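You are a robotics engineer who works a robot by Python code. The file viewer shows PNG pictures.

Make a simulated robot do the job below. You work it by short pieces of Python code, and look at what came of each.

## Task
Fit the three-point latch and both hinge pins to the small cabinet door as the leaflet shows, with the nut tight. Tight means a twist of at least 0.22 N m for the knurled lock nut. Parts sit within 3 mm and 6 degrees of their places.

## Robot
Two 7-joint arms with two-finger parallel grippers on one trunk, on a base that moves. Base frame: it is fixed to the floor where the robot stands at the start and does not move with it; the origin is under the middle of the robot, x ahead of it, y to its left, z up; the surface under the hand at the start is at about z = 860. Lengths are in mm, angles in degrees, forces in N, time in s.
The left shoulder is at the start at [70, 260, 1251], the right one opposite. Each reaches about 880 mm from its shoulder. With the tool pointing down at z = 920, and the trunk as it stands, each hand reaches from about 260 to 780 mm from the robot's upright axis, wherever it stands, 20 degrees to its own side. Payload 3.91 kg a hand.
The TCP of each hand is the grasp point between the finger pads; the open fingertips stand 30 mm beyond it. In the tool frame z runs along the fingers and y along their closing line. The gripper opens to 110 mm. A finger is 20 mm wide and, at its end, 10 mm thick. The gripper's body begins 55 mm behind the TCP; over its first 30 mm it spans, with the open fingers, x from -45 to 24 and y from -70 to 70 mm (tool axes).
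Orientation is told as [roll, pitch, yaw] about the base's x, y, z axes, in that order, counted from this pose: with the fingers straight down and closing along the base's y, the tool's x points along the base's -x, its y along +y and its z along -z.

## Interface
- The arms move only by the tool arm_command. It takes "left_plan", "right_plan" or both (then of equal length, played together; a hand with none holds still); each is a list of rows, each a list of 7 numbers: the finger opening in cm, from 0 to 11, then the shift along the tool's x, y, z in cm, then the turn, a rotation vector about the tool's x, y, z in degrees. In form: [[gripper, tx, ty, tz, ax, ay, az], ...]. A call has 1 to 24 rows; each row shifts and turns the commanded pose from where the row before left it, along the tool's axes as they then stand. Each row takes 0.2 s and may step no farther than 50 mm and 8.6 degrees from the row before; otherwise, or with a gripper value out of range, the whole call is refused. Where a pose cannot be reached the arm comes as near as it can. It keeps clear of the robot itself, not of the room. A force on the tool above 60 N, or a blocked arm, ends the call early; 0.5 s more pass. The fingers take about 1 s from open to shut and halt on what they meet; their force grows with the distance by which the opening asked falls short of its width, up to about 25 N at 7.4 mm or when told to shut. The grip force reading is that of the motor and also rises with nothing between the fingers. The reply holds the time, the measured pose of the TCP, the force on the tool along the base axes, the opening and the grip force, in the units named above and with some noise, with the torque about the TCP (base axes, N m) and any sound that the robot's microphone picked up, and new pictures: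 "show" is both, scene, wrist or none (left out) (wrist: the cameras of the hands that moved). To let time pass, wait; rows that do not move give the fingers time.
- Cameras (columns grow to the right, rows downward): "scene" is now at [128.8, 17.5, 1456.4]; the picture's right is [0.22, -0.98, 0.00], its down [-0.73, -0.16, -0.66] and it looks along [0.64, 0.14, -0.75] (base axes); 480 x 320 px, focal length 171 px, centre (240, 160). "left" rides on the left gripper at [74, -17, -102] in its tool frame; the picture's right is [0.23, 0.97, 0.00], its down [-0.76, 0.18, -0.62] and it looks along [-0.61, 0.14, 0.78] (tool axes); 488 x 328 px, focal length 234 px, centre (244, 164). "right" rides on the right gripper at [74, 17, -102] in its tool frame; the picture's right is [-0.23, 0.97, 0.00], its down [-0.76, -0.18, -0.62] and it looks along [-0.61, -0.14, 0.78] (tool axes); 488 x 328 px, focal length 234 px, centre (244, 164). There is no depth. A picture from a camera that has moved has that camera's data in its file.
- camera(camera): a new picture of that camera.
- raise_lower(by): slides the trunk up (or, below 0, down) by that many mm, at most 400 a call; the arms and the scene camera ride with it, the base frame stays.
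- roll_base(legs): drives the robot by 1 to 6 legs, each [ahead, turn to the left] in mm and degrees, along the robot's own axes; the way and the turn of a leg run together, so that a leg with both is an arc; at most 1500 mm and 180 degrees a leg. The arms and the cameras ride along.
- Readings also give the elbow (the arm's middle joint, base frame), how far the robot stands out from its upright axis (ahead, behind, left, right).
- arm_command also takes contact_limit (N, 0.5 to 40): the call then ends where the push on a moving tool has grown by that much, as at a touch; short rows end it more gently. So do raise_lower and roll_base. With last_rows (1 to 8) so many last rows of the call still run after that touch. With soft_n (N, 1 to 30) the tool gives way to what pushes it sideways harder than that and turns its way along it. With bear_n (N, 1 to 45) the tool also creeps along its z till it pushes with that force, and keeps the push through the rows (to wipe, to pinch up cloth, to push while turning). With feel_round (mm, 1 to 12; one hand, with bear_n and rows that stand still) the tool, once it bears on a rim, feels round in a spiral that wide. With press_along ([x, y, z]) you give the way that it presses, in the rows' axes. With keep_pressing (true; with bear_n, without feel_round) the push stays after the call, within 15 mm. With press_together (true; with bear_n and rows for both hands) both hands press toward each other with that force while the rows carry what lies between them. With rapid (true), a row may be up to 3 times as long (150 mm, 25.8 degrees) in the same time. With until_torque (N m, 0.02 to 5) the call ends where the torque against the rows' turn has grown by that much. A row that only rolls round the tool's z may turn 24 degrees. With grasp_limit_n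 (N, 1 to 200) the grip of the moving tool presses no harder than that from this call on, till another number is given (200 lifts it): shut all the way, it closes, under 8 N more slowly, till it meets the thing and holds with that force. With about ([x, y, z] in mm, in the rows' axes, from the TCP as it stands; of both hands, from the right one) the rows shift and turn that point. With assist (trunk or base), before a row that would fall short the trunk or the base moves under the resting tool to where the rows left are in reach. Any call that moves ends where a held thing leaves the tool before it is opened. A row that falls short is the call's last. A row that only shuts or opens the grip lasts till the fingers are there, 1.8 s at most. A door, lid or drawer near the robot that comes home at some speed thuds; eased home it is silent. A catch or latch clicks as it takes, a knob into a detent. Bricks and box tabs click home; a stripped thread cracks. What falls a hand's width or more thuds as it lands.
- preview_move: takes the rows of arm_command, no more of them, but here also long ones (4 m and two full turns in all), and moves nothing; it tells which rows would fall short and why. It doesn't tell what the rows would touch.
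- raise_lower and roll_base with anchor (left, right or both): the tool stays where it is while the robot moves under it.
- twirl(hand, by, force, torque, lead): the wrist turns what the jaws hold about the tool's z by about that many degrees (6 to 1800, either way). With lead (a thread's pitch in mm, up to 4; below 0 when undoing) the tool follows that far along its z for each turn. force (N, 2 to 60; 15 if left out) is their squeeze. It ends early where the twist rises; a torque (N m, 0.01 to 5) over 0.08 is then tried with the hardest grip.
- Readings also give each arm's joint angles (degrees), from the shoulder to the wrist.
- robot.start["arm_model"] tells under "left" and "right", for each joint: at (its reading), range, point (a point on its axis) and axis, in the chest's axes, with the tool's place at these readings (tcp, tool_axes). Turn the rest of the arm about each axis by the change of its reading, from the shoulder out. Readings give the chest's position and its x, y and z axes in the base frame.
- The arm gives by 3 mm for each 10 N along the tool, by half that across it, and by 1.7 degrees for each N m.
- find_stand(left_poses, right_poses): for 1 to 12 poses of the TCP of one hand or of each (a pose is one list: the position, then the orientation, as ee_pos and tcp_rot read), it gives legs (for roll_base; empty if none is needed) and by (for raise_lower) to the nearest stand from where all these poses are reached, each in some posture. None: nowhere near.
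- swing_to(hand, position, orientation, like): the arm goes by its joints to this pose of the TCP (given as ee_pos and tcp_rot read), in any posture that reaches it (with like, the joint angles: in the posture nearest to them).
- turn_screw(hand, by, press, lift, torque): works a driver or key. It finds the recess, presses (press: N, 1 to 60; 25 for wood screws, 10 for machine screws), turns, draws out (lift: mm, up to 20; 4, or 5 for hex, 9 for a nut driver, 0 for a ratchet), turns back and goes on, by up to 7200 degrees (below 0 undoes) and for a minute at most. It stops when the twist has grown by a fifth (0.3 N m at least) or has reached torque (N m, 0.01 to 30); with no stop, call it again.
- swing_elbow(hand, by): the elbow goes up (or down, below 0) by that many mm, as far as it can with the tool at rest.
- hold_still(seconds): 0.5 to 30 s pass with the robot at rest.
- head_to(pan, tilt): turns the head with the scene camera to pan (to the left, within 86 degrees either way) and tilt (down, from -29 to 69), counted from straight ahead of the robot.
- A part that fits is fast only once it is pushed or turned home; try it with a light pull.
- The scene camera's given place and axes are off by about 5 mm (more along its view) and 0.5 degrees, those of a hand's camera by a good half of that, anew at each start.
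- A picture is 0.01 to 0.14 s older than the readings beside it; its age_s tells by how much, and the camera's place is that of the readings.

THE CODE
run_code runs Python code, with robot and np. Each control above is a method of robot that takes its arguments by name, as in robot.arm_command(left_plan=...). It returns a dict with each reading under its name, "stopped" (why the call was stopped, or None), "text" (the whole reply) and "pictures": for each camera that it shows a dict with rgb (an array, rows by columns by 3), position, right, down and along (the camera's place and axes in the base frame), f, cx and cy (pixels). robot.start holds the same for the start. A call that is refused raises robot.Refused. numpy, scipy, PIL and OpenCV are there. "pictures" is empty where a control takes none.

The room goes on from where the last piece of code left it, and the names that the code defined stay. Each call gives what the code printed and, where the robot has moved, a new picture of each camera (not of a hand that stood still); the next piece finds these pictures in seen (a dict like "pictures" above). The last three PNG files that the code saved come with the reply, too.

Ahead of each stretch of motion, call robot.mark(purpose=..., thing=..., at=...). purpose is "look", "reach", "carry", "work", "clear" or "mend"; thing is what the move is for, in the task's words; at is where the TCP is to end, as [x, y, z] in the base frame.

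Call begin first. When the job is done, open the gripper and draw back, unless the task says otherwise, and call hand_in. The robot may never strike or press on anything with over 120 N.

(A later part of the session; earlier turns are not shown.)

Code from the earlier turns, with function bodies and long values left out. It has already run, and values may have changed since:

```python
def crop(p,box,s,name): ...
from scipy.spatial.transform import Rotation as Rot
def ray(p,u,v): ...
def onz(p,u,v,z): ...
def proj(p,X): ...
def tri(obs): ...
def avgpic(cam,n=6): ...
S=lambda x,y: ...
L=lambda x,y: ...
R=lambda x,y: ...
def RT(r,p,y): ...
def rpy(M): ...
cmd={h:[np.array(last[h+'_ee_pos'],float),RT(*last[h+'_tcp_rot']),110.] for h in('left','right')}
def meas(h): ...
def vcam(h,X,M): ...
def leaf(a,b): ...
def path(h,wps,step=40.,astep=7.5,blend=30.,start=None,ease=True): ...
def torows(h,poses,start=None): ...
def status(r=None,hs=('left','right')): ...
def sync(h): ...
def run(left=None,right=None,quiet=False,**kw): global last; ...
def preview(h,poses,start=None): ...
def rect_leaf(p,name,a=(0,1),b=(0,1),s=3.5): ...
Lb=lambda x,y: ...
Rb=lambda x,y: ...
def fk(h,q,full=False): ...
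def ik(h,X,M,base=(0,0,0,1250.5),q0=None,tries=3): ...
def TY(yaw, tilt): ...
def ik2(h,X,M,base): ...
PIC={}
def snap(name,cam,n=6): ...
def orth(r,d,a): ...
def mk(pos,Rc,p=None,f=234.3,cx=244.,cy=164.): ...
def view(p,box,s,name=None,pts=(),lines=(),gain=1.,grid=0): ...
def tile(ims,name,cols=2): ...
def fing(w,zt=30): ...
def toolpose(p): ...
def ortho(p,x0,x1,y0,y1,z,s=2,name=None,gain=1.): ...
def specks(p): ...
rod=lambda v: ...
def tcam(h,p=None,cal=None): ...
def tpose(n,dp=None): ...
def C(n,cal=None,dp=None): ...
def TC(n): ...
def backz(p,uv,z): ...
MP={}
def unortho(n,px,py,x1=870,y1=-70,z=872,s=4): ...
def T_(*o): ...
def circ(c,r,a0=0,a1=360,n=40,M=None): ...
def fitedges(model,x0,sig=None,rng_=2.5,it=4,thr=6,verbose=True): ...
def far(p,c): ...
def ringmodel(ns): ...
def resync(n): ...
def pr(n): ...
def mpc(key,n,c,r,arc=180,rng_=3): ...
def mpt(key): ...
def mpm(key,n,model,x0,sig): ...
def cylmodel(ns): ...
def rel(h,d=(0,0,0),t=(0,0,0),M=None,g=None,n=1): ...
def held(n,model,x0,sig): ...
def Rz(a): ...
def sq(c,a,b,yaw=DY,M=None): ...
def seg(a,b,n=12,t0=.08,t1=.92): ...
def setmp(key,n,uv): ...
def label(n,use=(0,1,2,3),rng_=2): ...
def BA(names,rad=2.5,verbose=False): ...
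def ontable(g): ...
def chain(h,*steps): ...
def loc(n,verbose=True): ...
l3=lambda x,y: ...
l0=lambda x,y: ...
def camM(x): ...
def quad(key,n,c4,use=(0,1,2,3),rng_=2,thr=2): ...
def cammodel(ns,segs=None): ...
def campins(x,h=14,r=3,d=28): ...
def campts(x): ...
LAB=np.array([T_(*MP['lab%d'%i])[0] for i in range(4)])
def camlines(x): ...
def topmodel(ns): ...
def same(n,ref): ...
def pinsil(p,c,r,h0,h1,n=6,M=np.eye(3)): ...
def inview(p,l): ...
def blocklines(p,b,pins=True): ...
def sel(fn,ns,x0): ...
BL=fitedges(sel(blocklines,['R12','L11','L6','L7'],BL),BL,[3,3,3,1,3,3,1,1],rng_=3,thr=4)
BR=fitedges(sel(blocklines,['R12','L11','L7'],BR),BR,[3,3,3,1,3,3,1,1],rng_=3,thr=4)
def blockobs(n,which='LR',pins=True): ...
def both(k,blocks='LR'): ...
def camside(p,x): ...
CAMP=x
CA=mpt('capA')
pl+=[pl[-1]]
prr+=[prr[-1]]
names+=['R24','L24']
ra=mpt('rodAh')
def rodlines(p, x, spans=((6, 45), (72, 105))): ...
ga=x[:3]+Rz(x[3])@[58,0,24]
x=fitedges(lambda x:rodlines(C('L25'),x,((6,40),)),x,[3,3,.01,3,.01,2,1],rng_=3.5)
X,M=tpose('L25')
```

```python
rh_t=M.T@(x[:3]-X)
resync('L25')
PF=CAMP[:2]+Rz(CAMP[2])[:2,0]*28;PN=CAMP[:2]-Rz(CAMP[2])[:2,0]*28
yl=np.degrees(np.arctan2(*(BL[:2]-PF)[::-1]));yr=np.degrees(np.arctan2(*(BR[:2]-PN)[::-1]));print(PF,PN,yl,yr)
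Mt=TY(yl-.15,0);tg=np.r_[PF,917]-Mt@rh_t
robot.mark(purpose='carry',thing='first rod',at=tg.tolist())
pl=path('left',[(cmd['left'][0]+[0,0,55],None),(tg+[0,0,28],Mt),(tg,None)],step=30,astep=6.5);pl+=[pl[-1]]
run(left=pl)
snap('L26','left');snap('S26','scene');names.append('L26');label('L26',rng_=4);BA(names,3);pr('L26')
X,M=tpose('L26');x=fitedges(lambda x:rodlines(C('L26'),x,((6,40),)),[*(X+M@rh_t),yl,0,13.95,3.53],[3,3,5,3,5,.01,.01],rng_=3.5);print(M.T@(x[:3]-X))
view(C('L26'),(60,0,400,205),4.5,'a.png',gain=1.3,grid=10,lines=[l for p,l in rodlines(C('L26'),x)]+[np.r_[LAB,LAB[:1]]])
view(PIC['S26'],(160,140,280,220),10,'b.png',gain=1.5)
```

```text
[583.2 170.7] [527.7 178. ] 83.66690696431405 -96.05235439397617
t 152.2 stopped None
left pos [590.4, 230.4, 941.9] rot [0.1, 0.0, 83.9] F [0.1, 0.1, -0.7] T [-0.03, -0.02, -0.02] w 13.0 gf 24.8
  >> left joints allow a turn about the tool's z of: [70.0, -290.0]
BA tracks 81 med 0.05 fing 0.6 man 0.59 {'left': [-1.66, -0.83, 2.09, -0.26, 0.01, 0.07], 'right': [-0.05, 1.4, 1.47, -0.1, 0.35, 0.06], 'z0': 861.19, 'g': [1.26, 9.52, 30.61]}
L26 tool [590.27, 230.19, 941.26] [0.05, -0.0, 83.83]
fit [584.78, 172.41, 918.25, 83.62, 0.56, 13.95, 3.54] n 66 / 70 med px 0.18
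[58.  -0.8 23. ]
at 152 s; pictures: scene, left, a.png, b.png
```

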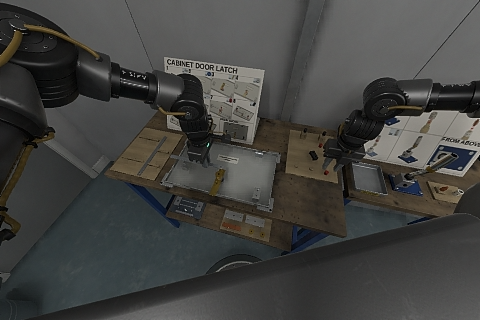

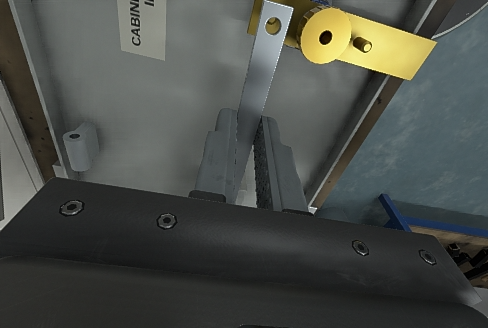

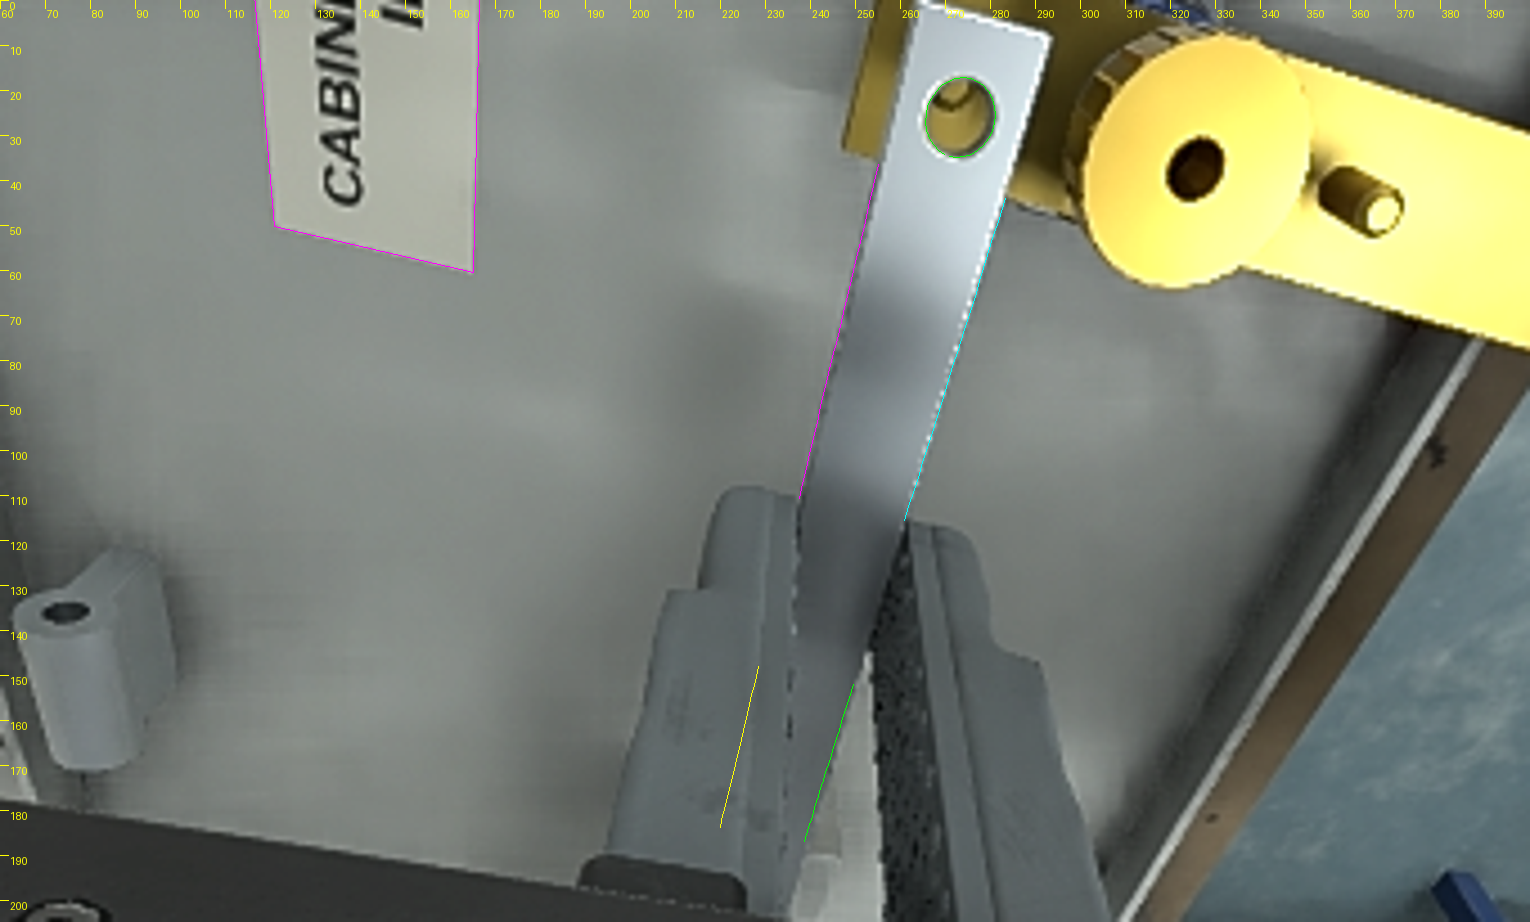

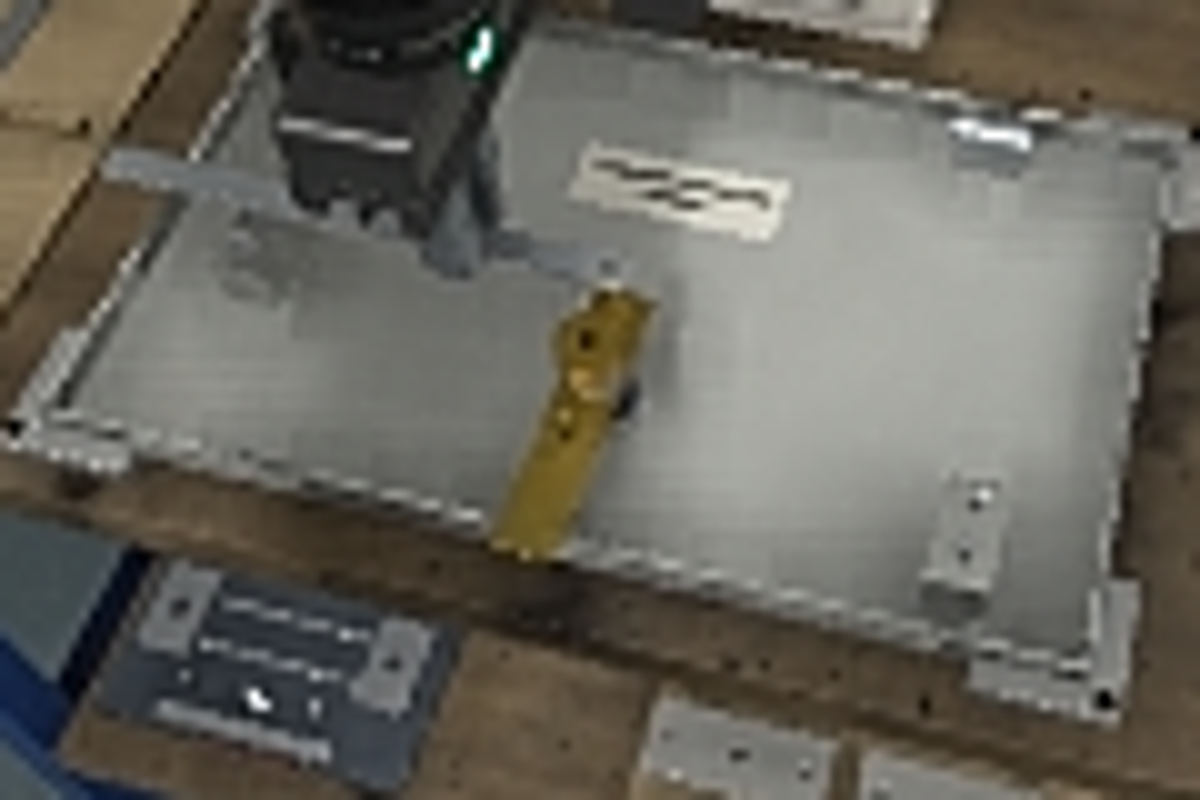

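```python
for k in('lab1','lab2'):MP[k]=[o for o in MP[k] if o[0]!='L26']
BA(names,2.5);pr('L26')
X,M=tpose('L26');x=fitedges(lambda x:rodlines(C('L26'),x,((6,40),))+rodlines(C('L26'),x)[4:],[*(X+M@rh_t),yl,0,13.95,3.53],[3,3,5,3,5,.01,.01],rng_=3.5)
rh_t=M.T@(x[:3]-X);rod_t=M.T@Rot.from_euler('yz',[0.9,x[3]],degrees=True).as_matrix();print(rh_t)
pf=onz(C('L26'),271.8,20.2,900);pn=onz(C('L26'),60+1382/4.5,214/4.5,900);nt=onz(C('L26'),60+1196/4.5,170/4.5,910.3);print(pf,pn,nt)
resync('L26')
Mt=Rz(yl)@rod_t.T;tg=np.r_[pf[:2],906.5]-Mt@rh_t;print(rpy(Mt))
run(left=rel('left',d=tg-cmd['left'][0],M=Mt,n=2)+[(tg,Mt,0)])
def rodcheck(n,yaw,pin):
    snap(n,'left');X,M=tpose(n)
    x=fitedges(lambda x:rodlines(C(n),x,((6,40),))+rodlines(C(n),x)[4:],[*(X+M@rh_t),yaw,0,13.95,3.53],[3,3,5,3,5,.01,.01],rng_=2.5);pr(n);print(M.T@(x[:3]-X))
    tile([view(C(n),(250,0,300,50),16,gain=1.2,grid=10,lines=[circ([x[0],x[1],900],1.9)]),view(C(n),(100,0,400,210),3,gain=1.2)],'a.png');return x
x=rodcheck('L27',yl,pf)
```

```text
BA tracks 81 med 0.04 fing 0.61 man 0.07 {'left': [-1.81, -0.95, 1.99, -0.21, 0.07, 0.06], 'right': [-0.11, 1.38, 1.44, -0.08, 0.35, 0.05], 'z0': 861.13, 'g': [1.26, 9.52, 30.59]}
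L26 tool [590.19, 229.65, 942.13] [0.11, 0.07, 83.98]
fit [584.81, 171.94, 918.42, 83.69, -2.06, 13.95, 3.54] n 86 / 90 med px 0.21
[57.9 -0.7 23.8]
[583.7 171.7 900. ] [528.3 178.  900. ] [556.4 174.7 910.3]
[ 0.1 -0.8 84. ]
t 153.1 stopped None
left pos [589.7, 229.3, 930.3] rot [0.0, -0.8, 83.7] F [0.5, 0.7, -2.1] T [-0.02, -0.02, 0.02] w 13.0 gf 25.5
  >> left joints allow a turn about the tool's z of: [70.0, -290.0]
fit [583.14, 173.08, 904.99, 83.89, -0.3, 13.95, 3.54] n 90 / 90 med px 0.29
L27 tool [589.07, 230.18, 930.84] [0.12, -0.84, 83.58]
[57.8 -0.5 25. ]
at 153 s; pictures: scene, left, a.png
```

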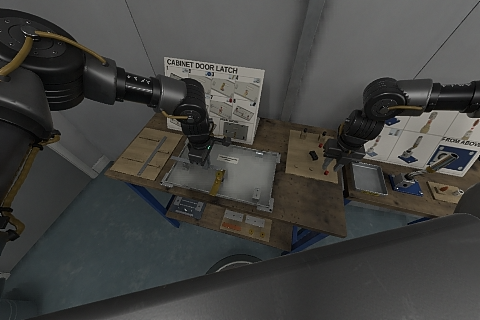

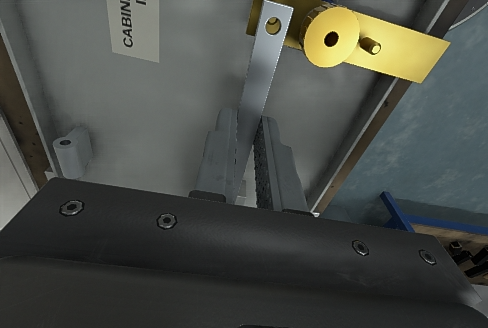

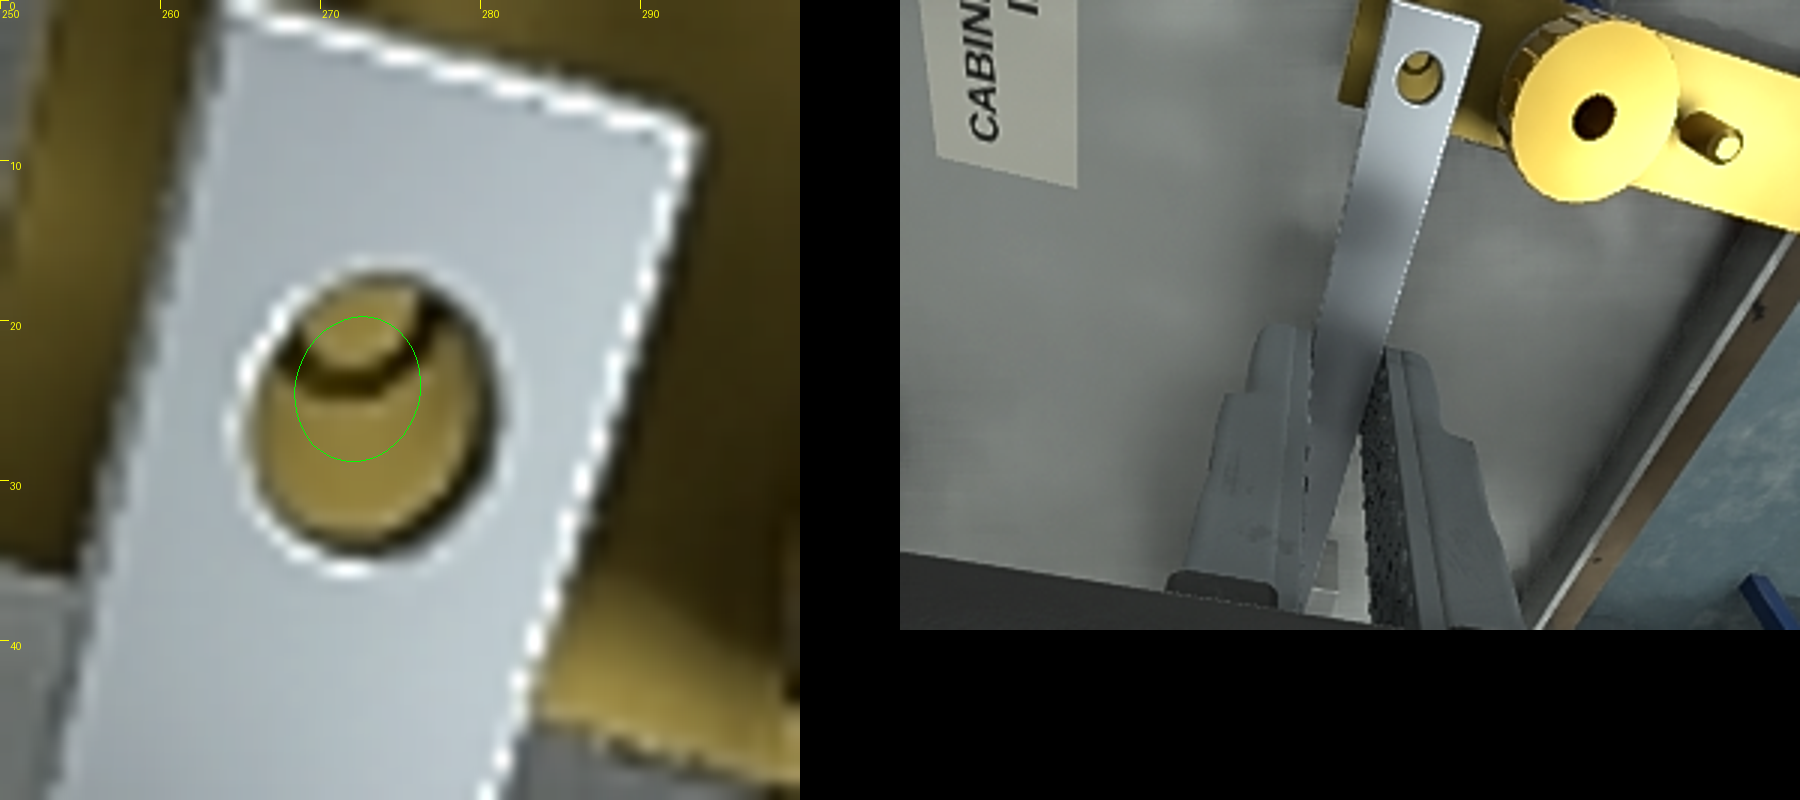

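```python
pf=onz(C('L27'),272.3,18.7,900);d=pf[:2]-x[:2];print(d)
resync('L27')
run(left=chain('left',dict(d=np.r_[d,0]),dict(),dict(d=(0,0,-6),n=4)),contact_limit=2)
x=rodcheck('L28',yl,pf)
```

```text
[ 0.5 -2.3]
t 154.7 stopped stopped in row 5 (left hand): the force on the tool changed by as much as was asked; the commanded pose now lies on the row's line, as far along as the tool got
left pos [591.4, 225.6, 930.0] rot [0.0, -0.9, 83.7] F [-0.1, 0.4, -0.2] T [-0.02, 0.01, -0.03] w 13.0 gf 25.0
  >> left joints allow a turn about the tool's z of: [70.0, -290.0]
  >> stopped in row 5 (left hand): the force on the tool changed by as much as was asked; the commanded pose now lies on the row's line, as far along as the tool got
fit [584.34, 168.83, 904.27, 83.58, -0.27, 13.95, 3.54] n 87 / 90 med px 0.29
L28 tool [590.54, 225.84, 929.95] [0.07, -0.94, 83.53]
[57.8 -0.3 24.7]
at 155 s; pictures: scene, left, a.png
```

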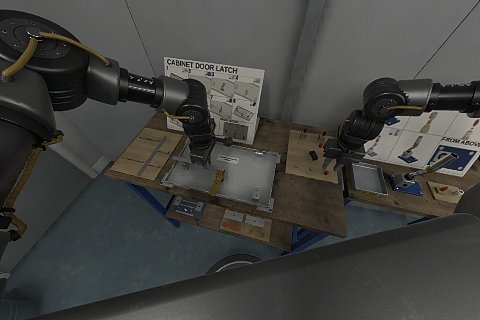

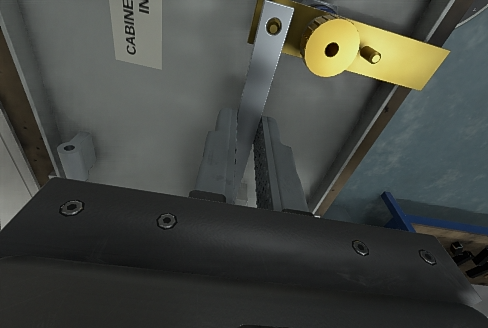

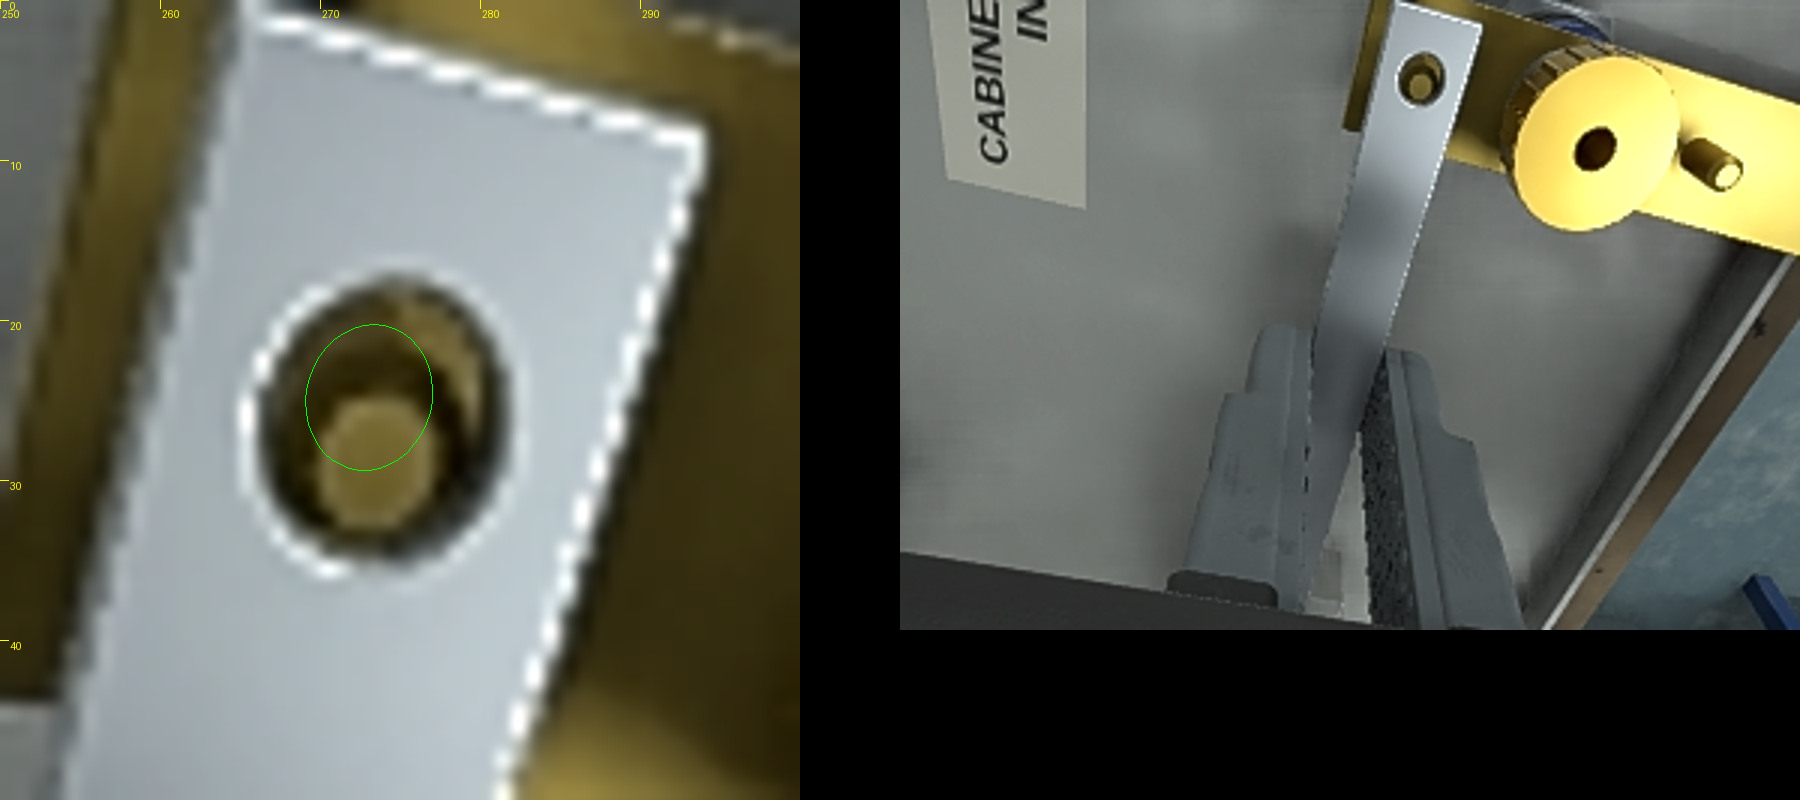

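```python
pf=onz(C('L28'),273.5,29.0,900.5);d=pf[:2]-x[:2];print(d)
resync('L28')
run(left=chain('left',dict(d=np.r_[d*.8,0]),dict(),dict(d=(0,0,-6),n=4)),contact_limit=3)
x=rodcheck('L29',yl,pf)
```

```text
[-0.5  1.6]
t 156.2 stopped None
left pos [592.3, 226.9, 924.2] rot [0.0, -0.9, 83.7] F [-1.2, -0.1, -0.5] T [-0.03, 0.06, 0.03] w 13.0 gf 24.9
  >> left joints allow a turn about the tool's z of: [70.0, -290.0]
fit [583.65, 170.63, 899.4, 83.35, -0.49, 13.95, 3.54] n 90 / 90 med px 0.3
L29 tool [589.92, 227.71, 924.33] [0.06, -0.93, 83.57]
[57.8 -0.2 24. ]
at 156 s; pictures: scene, left, a.png
```

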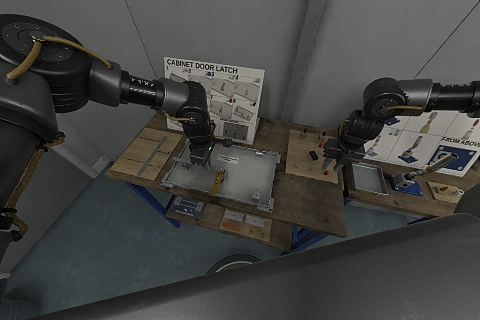

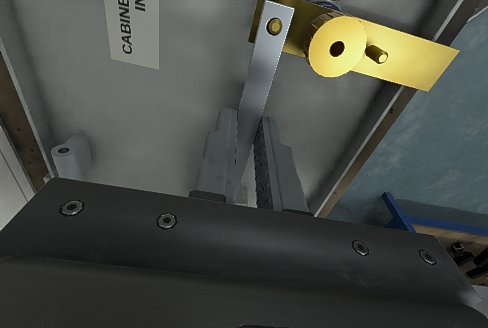

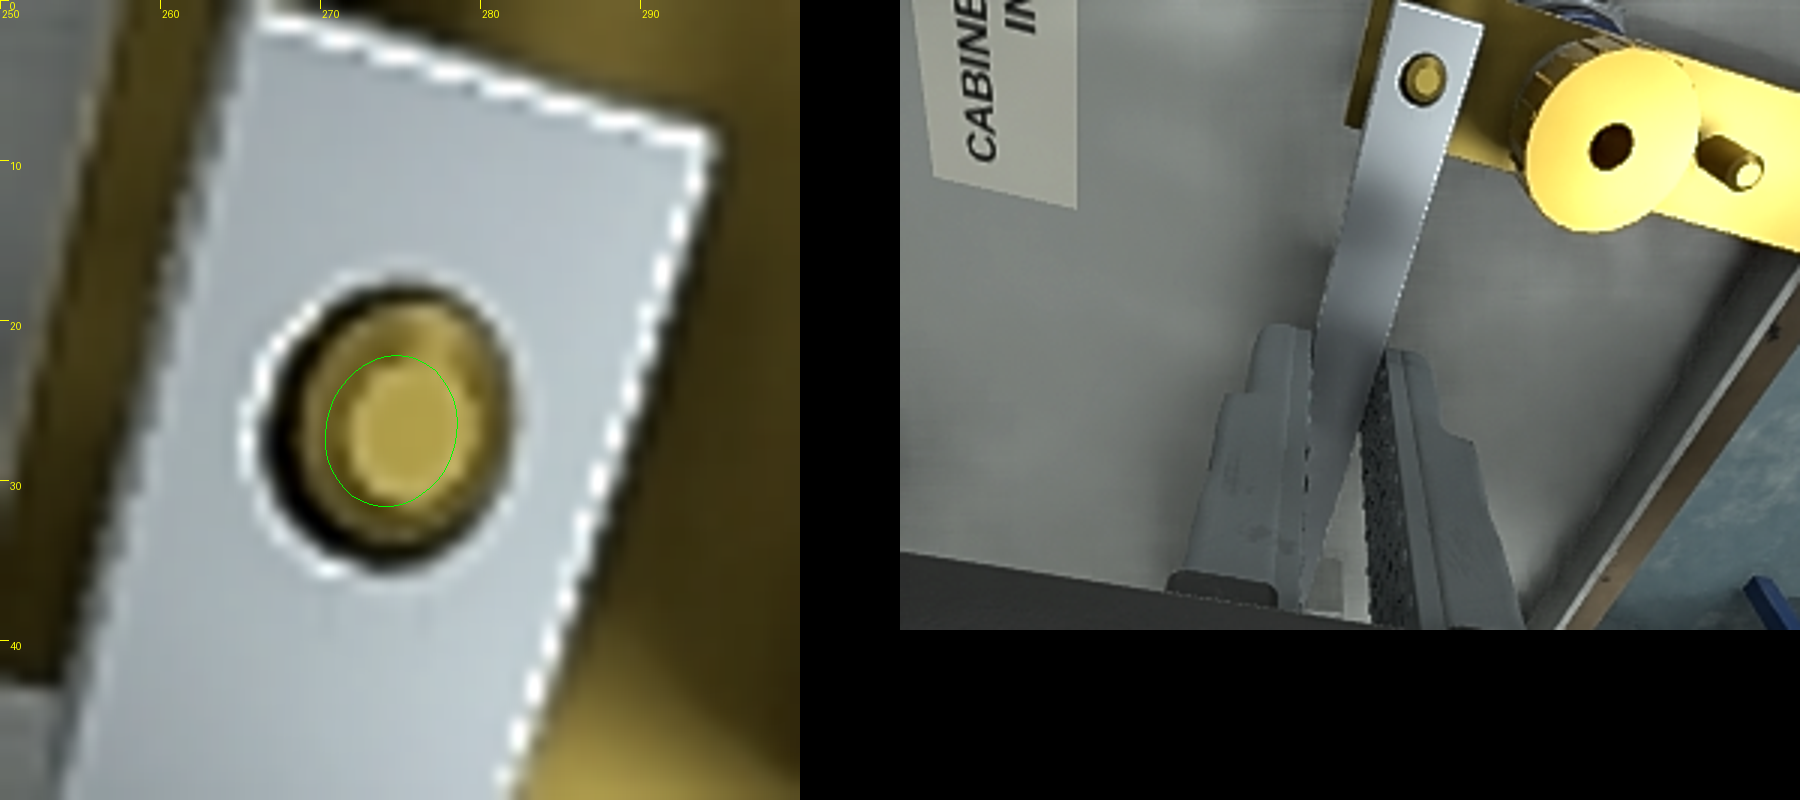

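```python
resync('L29')
run(left=chain('left',dict(d=(-.5,0,-2)),dict(d=(0,0,-8),n=4)),contact_limit=3.5)
x=rodcheck('L30',yl,pf);snap('S30','scene');view(PIC['S30'],(160,140,240,195),14,'b.png',gain=1.5)
```

```text
t 158.1 stopped stopped in row 5 (left hand): the force on the tool changed by as much as was asked; the commanded pose now lies on the row's line, as far along as the tool got
left pos [590.8, 226.3, 916.5] rot [-0.1, -0.8, 83.6] F [-0.1, 1.1, 0.8] T [0.02, 0.0, 0.02] w 13.0 gf 25.1
  >> left joints allow a turn about the tool's z of: [70.0, -290.0]
  >> stopped in row 5 (left hand): the force on the tool changed by as much as was asked; the commanded pose now lies on the row's line, as far along as the tool got
fit [584.08, 171.19, 890.8, 82.7, -3.37, 13.95, 3.53] n 82 / 90 med px 0.23
L30 tool [590.3, 228.31, 915.61] [-0.0, -0.7, 83.55]
[57.8 -0.2 24.1]
at 158 s; pictures: scene, left, a.png, b.png
```

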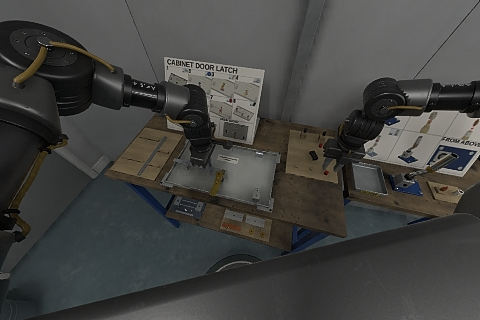

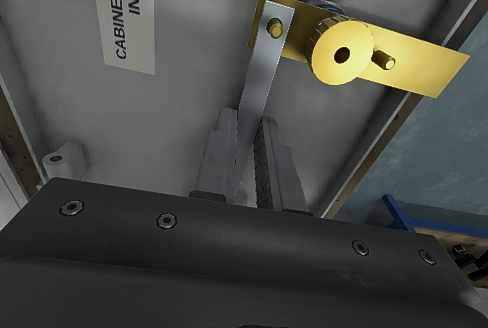

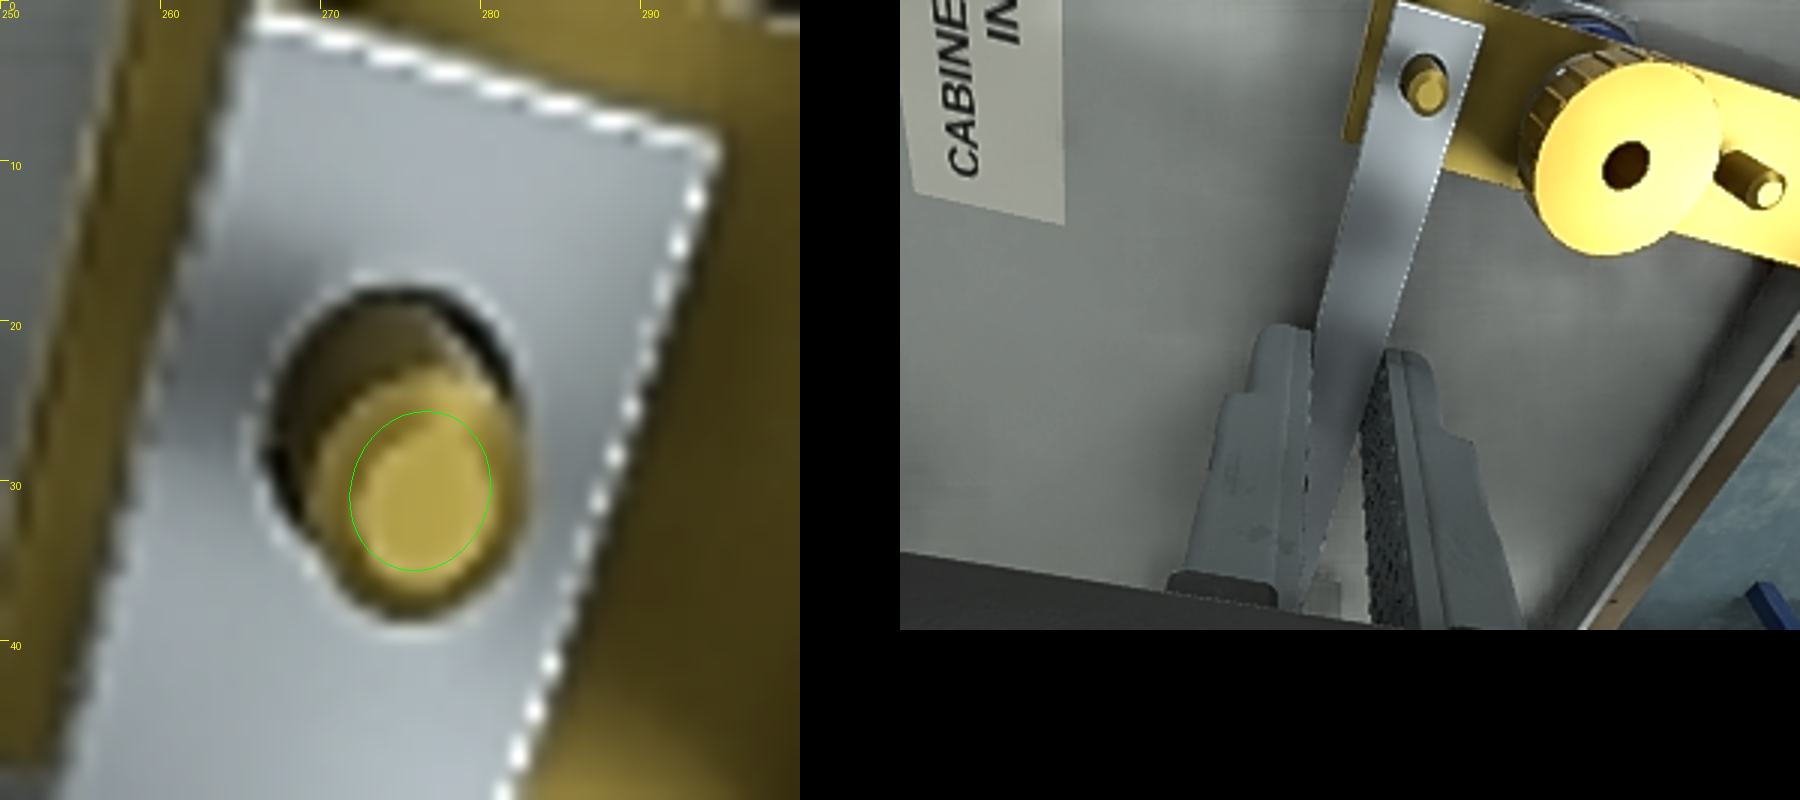

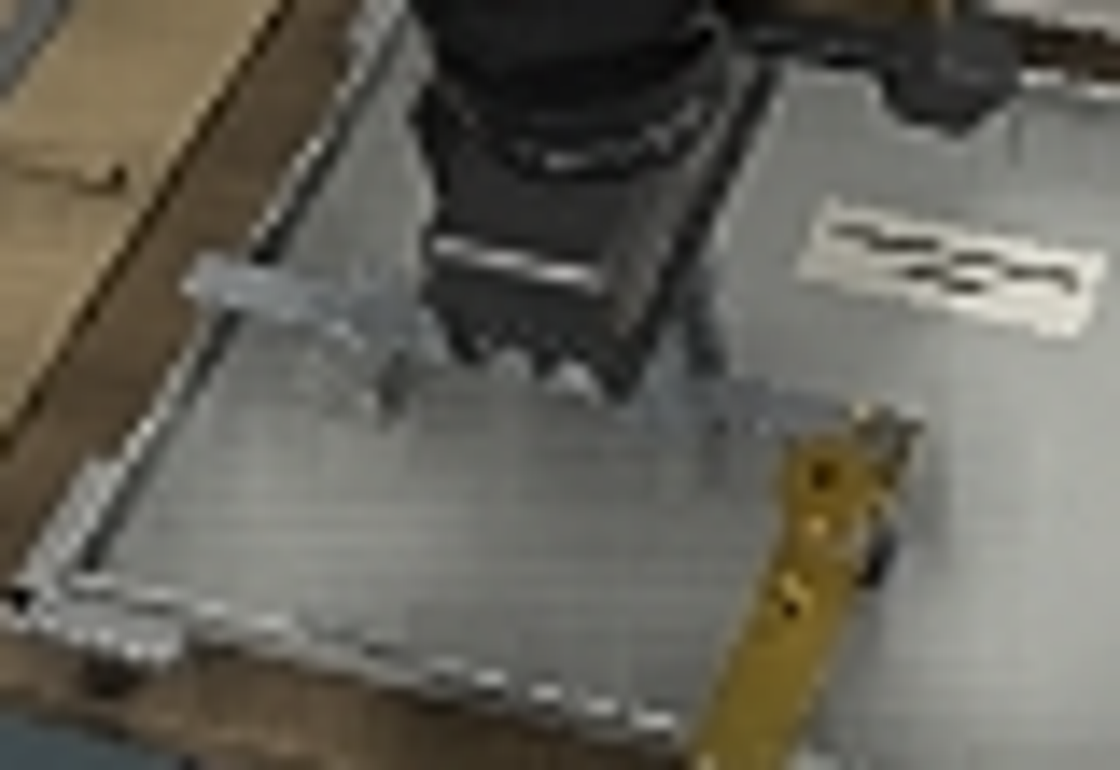

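```python
resync('L30')
robot.mark(purpose='clear',thing='first rod',at=[590,228,965])
run(left=rel('left',g=22),quiet=True)
gb=np.array([534.4,489.6,0])+Rz(-6.1)@[66,0,0]
robot.mark(purpose='reach',thing='second rod',at=[gb[0],gb[1],901])
pl=path('left',[(cmd['left'][0]+[0,0,30],None),([595,330,975],TY(-185,0)),([599,440,970],TY(-95,0)),(gb+[0,0,940],TY(-6.1,0)),(gb+[0,0,922],None)],astep=8.2,blend=15);pl+=[pl[-1]]*2
print(len(pl))
run(left=pl)
snap('L31','left');names.append('L31');blockobs('L31','L',False);BA(names,3);pr('L31')
view(C('L31'),(170,0,370,205),6,'a.png',gain=1.5,grid=10)
view(C('L31'),(0,30,110,140),9,'b.png',gain=1.5,grid=10)
```

```text
38
t 166.8 stopped None
left pos [599.4, 482.7, 924.6] rot [0.0, 0.3, -6.0] F [-0.8, -0.7, 0.0] T [-0.02, 0.01, -0.01] w 22.1 gf 0.1
  >> left_mean force: [-0.1, -0.37, 0.0]
  >> right_mean force: [-0.13, 0.15, -0.05]
  >> left joints allow a turn about the tool's z of: [300.0, -60.0]
BA tracks 83 med 0.05 fing 0.62 man 0.07 {'left': [-1.85, -0.88, 1.93, -0.19, 0.06, 0.07], 'right': [-0.15, 1.39, 1.47, -0.07, 0.35, 0.06], 'z0': 861.11, 'g': [1.25, 9.52, 30.56]}
L31 tool [600.01, 483.16, 923.16] [-0.15, 0.26, -6.1]
at 167 s; pictures: scene, left, a.png, b.png
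```

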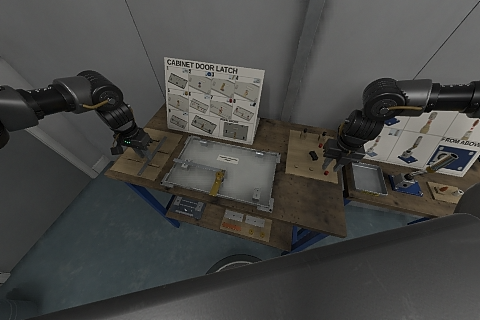

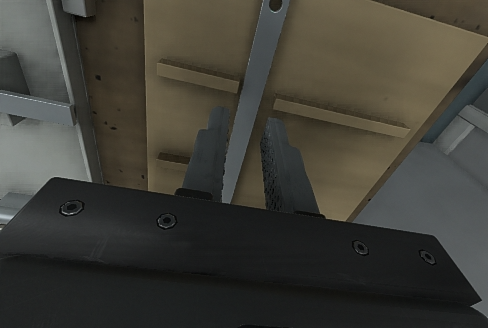

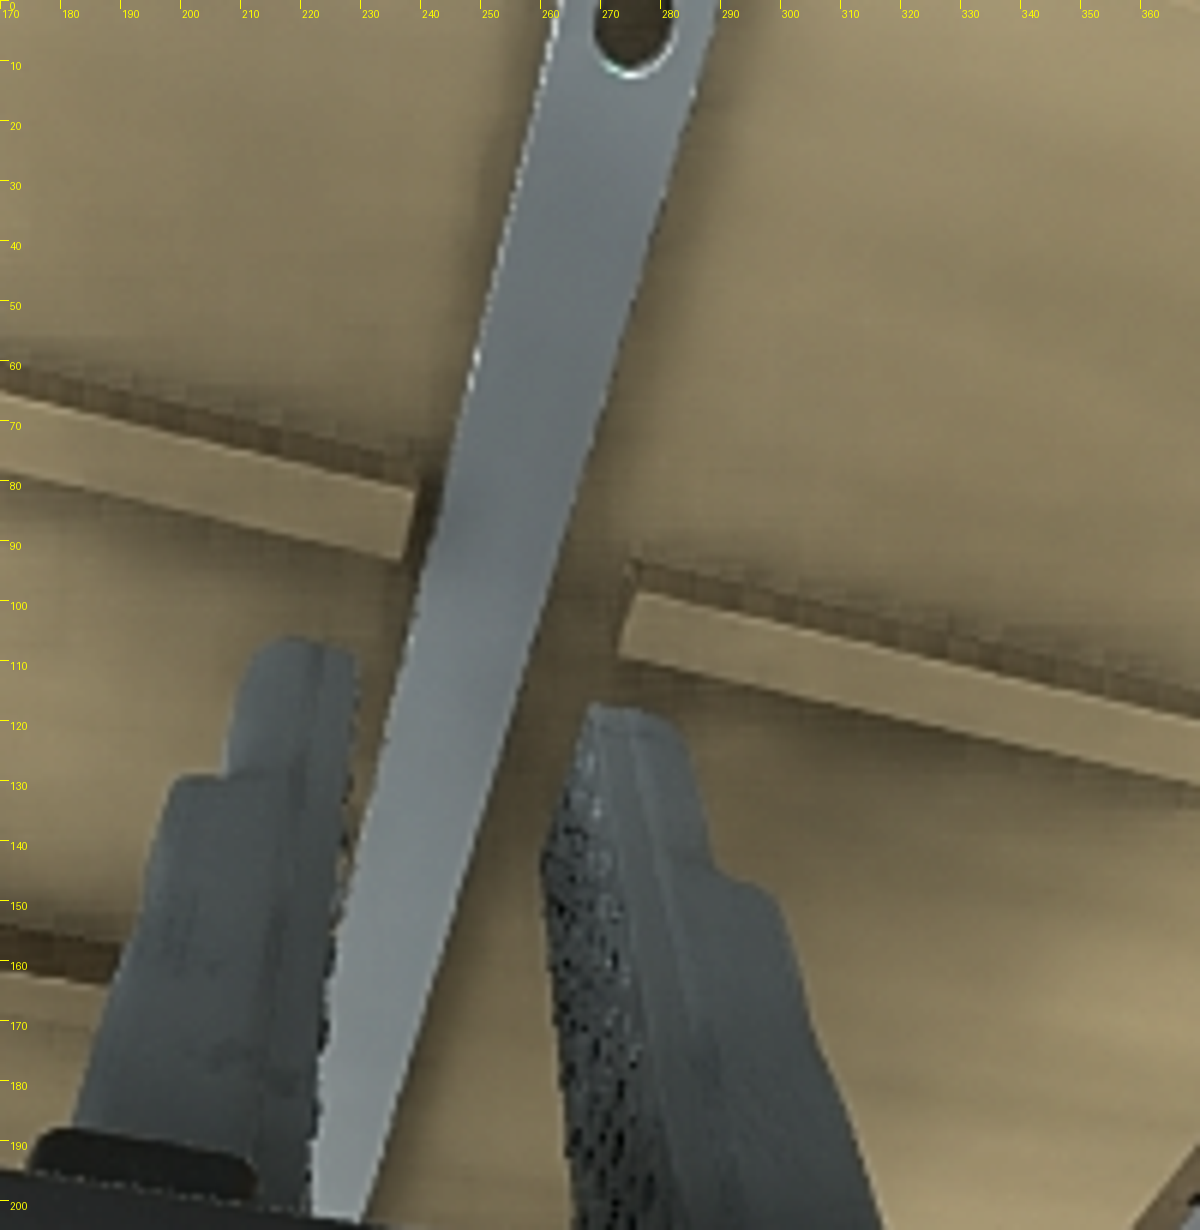

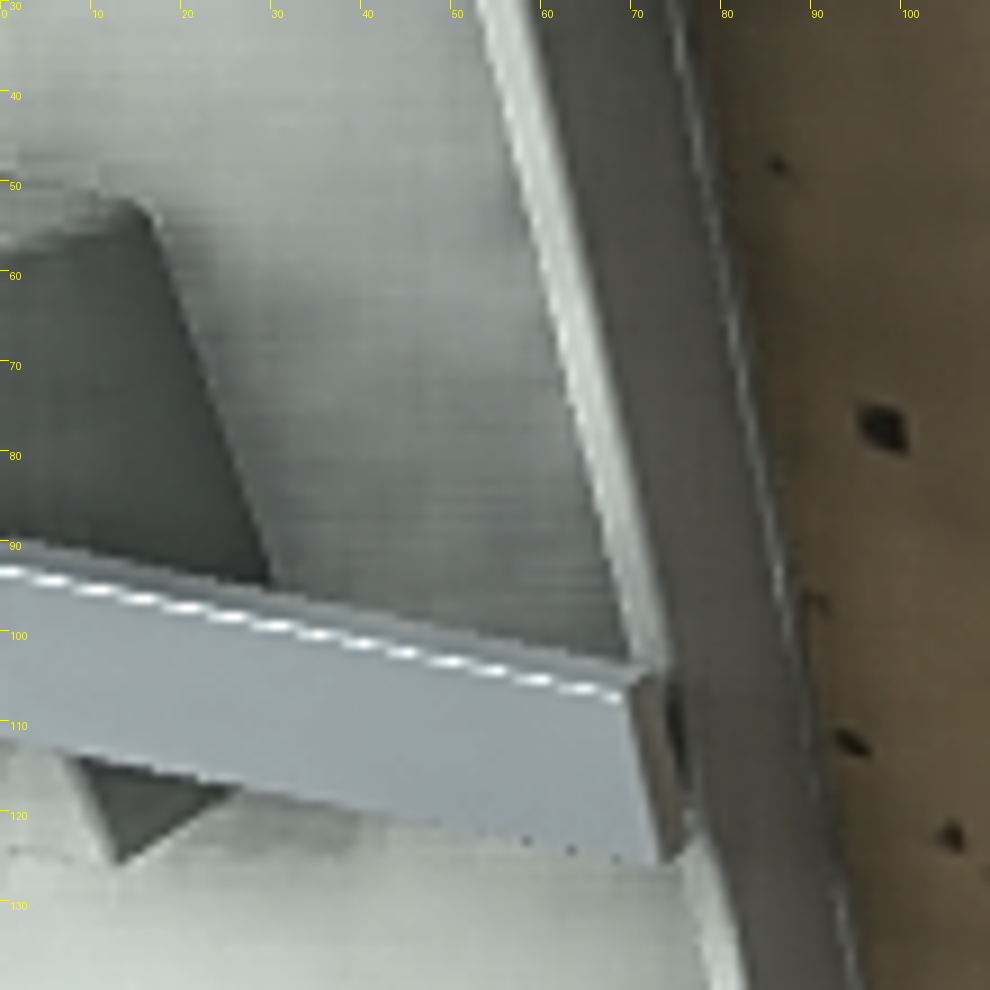

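```python
MP['blkL']=[o for o in MP['blkL'] if o[0]!='L31']
setmp('bat1','L31',(170+635/6,591/6));setmp('bat1','L3',l3(907,122)[1:])
setmp('bat2','L31',(170+618/6,655/6));setmp('bat2','L3',l3(881,158)[1:])
BA(names,2.5);pr('L31');b1=mpt('bat1');b2=mpt('bat2')
X,M=tpose('L31')
def rodB(p,x,spans=((6,45),(45,90))):
    o=rodlines(p,x,spans);Mr=Rz(x[3]);o[0]=(p,circ(x[:3],x[6],-85,85,20,M=Mr));return o
x=fitedges(lambda x:rodB(C('L31'),x),[*onz(C('L31'),276,4.5,873.5),-6.1,0,13.9,3.5],[3,3,.01,3,.01,2,.1],rng_=2.5)
print('hole',M.T@(x[:3]-X))
for uv in((170+618/6,655/6),(170+403/6,561/6),(170+740/6,679/6)):print('batten',M.T@(onz(C('L31'),*uv,879.5)-X))
print('rod A tail',onz(C('L31'),625/9,30+695/9,891),onz(C('L31'),664/9,30+864/9,891),'expected mid',np.r_[PF,0]+Rz(yl)@[205,0,0])
```

```text
BA tracks 83 med 0.05 fing 0.62 man 0.08 {'left': [-1.83, -0.88, 1.92, -0.19, 0.06, 0.07], 'right': [-0.13, 1.39, 1.46, -0.07, 0.35, 0.06], 'z0': 861.12, 'g': [1.25, 9.52, 30.57]}
L31 tool [599.99, 483.24, 923.15] [-0.17, 0.25, -6.11]
bat1 [583.93, 500.97, 880.51] [0.3, 0.3]
bat2 [590.96, 500.01, 881.59] [0.1, 0.1]
fit [535.13, 491.03, 873.5, -6.23, -0.0, 14.0, 3.51] n 100 / 100 med px 0.1
hole [65.1  1.  49.9]
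batten [ 9.7 16.5 43.6]
batten [14.8 -8.9 43.7]
batten [10.1 30.6 43.6]
rod A tail [600.6 375.3 891. ] [613.8 373.7 891. ] expected mid [605.8 374.4   0. ]
at 167 s; pictures: none, as the robot has not moved
```

```python
resync('L31')
gb=x[:3]+Rz(x[3])@[67.6,0.4,27.2]
run(left=chain('left',dict(d=np.r_[(gb-X)[:2],-6],M=TY(x[3],0)),dict(d=(0,0,gb[2]-X[2]+6),n=4)),contact_limit=3)
snap('L32','left');names.append('L32');BA(names,3);pr('L32')
view(C('L32'),(170,0,370,205),5,'a.png',gain=1.5,grid=10)
```

```text
t 168.3 stopped None
left pos [601.5, 483.7, 900.6] rot [0.0, -0.3, -6.1] F [0.4, 1.1, 0.9] T [-0.02, -0.02, 0.03] w 22.1 gf 0.0
  >> left joints allow a turn about the tool's z of: [300.0, -60.0]
BA tracks 86 med 0.05 fing 0.62 man 0.08 {'left': [-1.77, -0.95, 1.98, -0.24, 0.07, 0.07], 'right': [-0.18, 1.36, 1.4, -0.06, 0.35, 0.05], 'z0': 861.12, 'g': [1.24, 9.52, 30.52]}
L32 tool [601.79, 483.55, 900.65] [0.01, -0.17, -6.05]
at 168 s; pictures: scene, left, a.png
```

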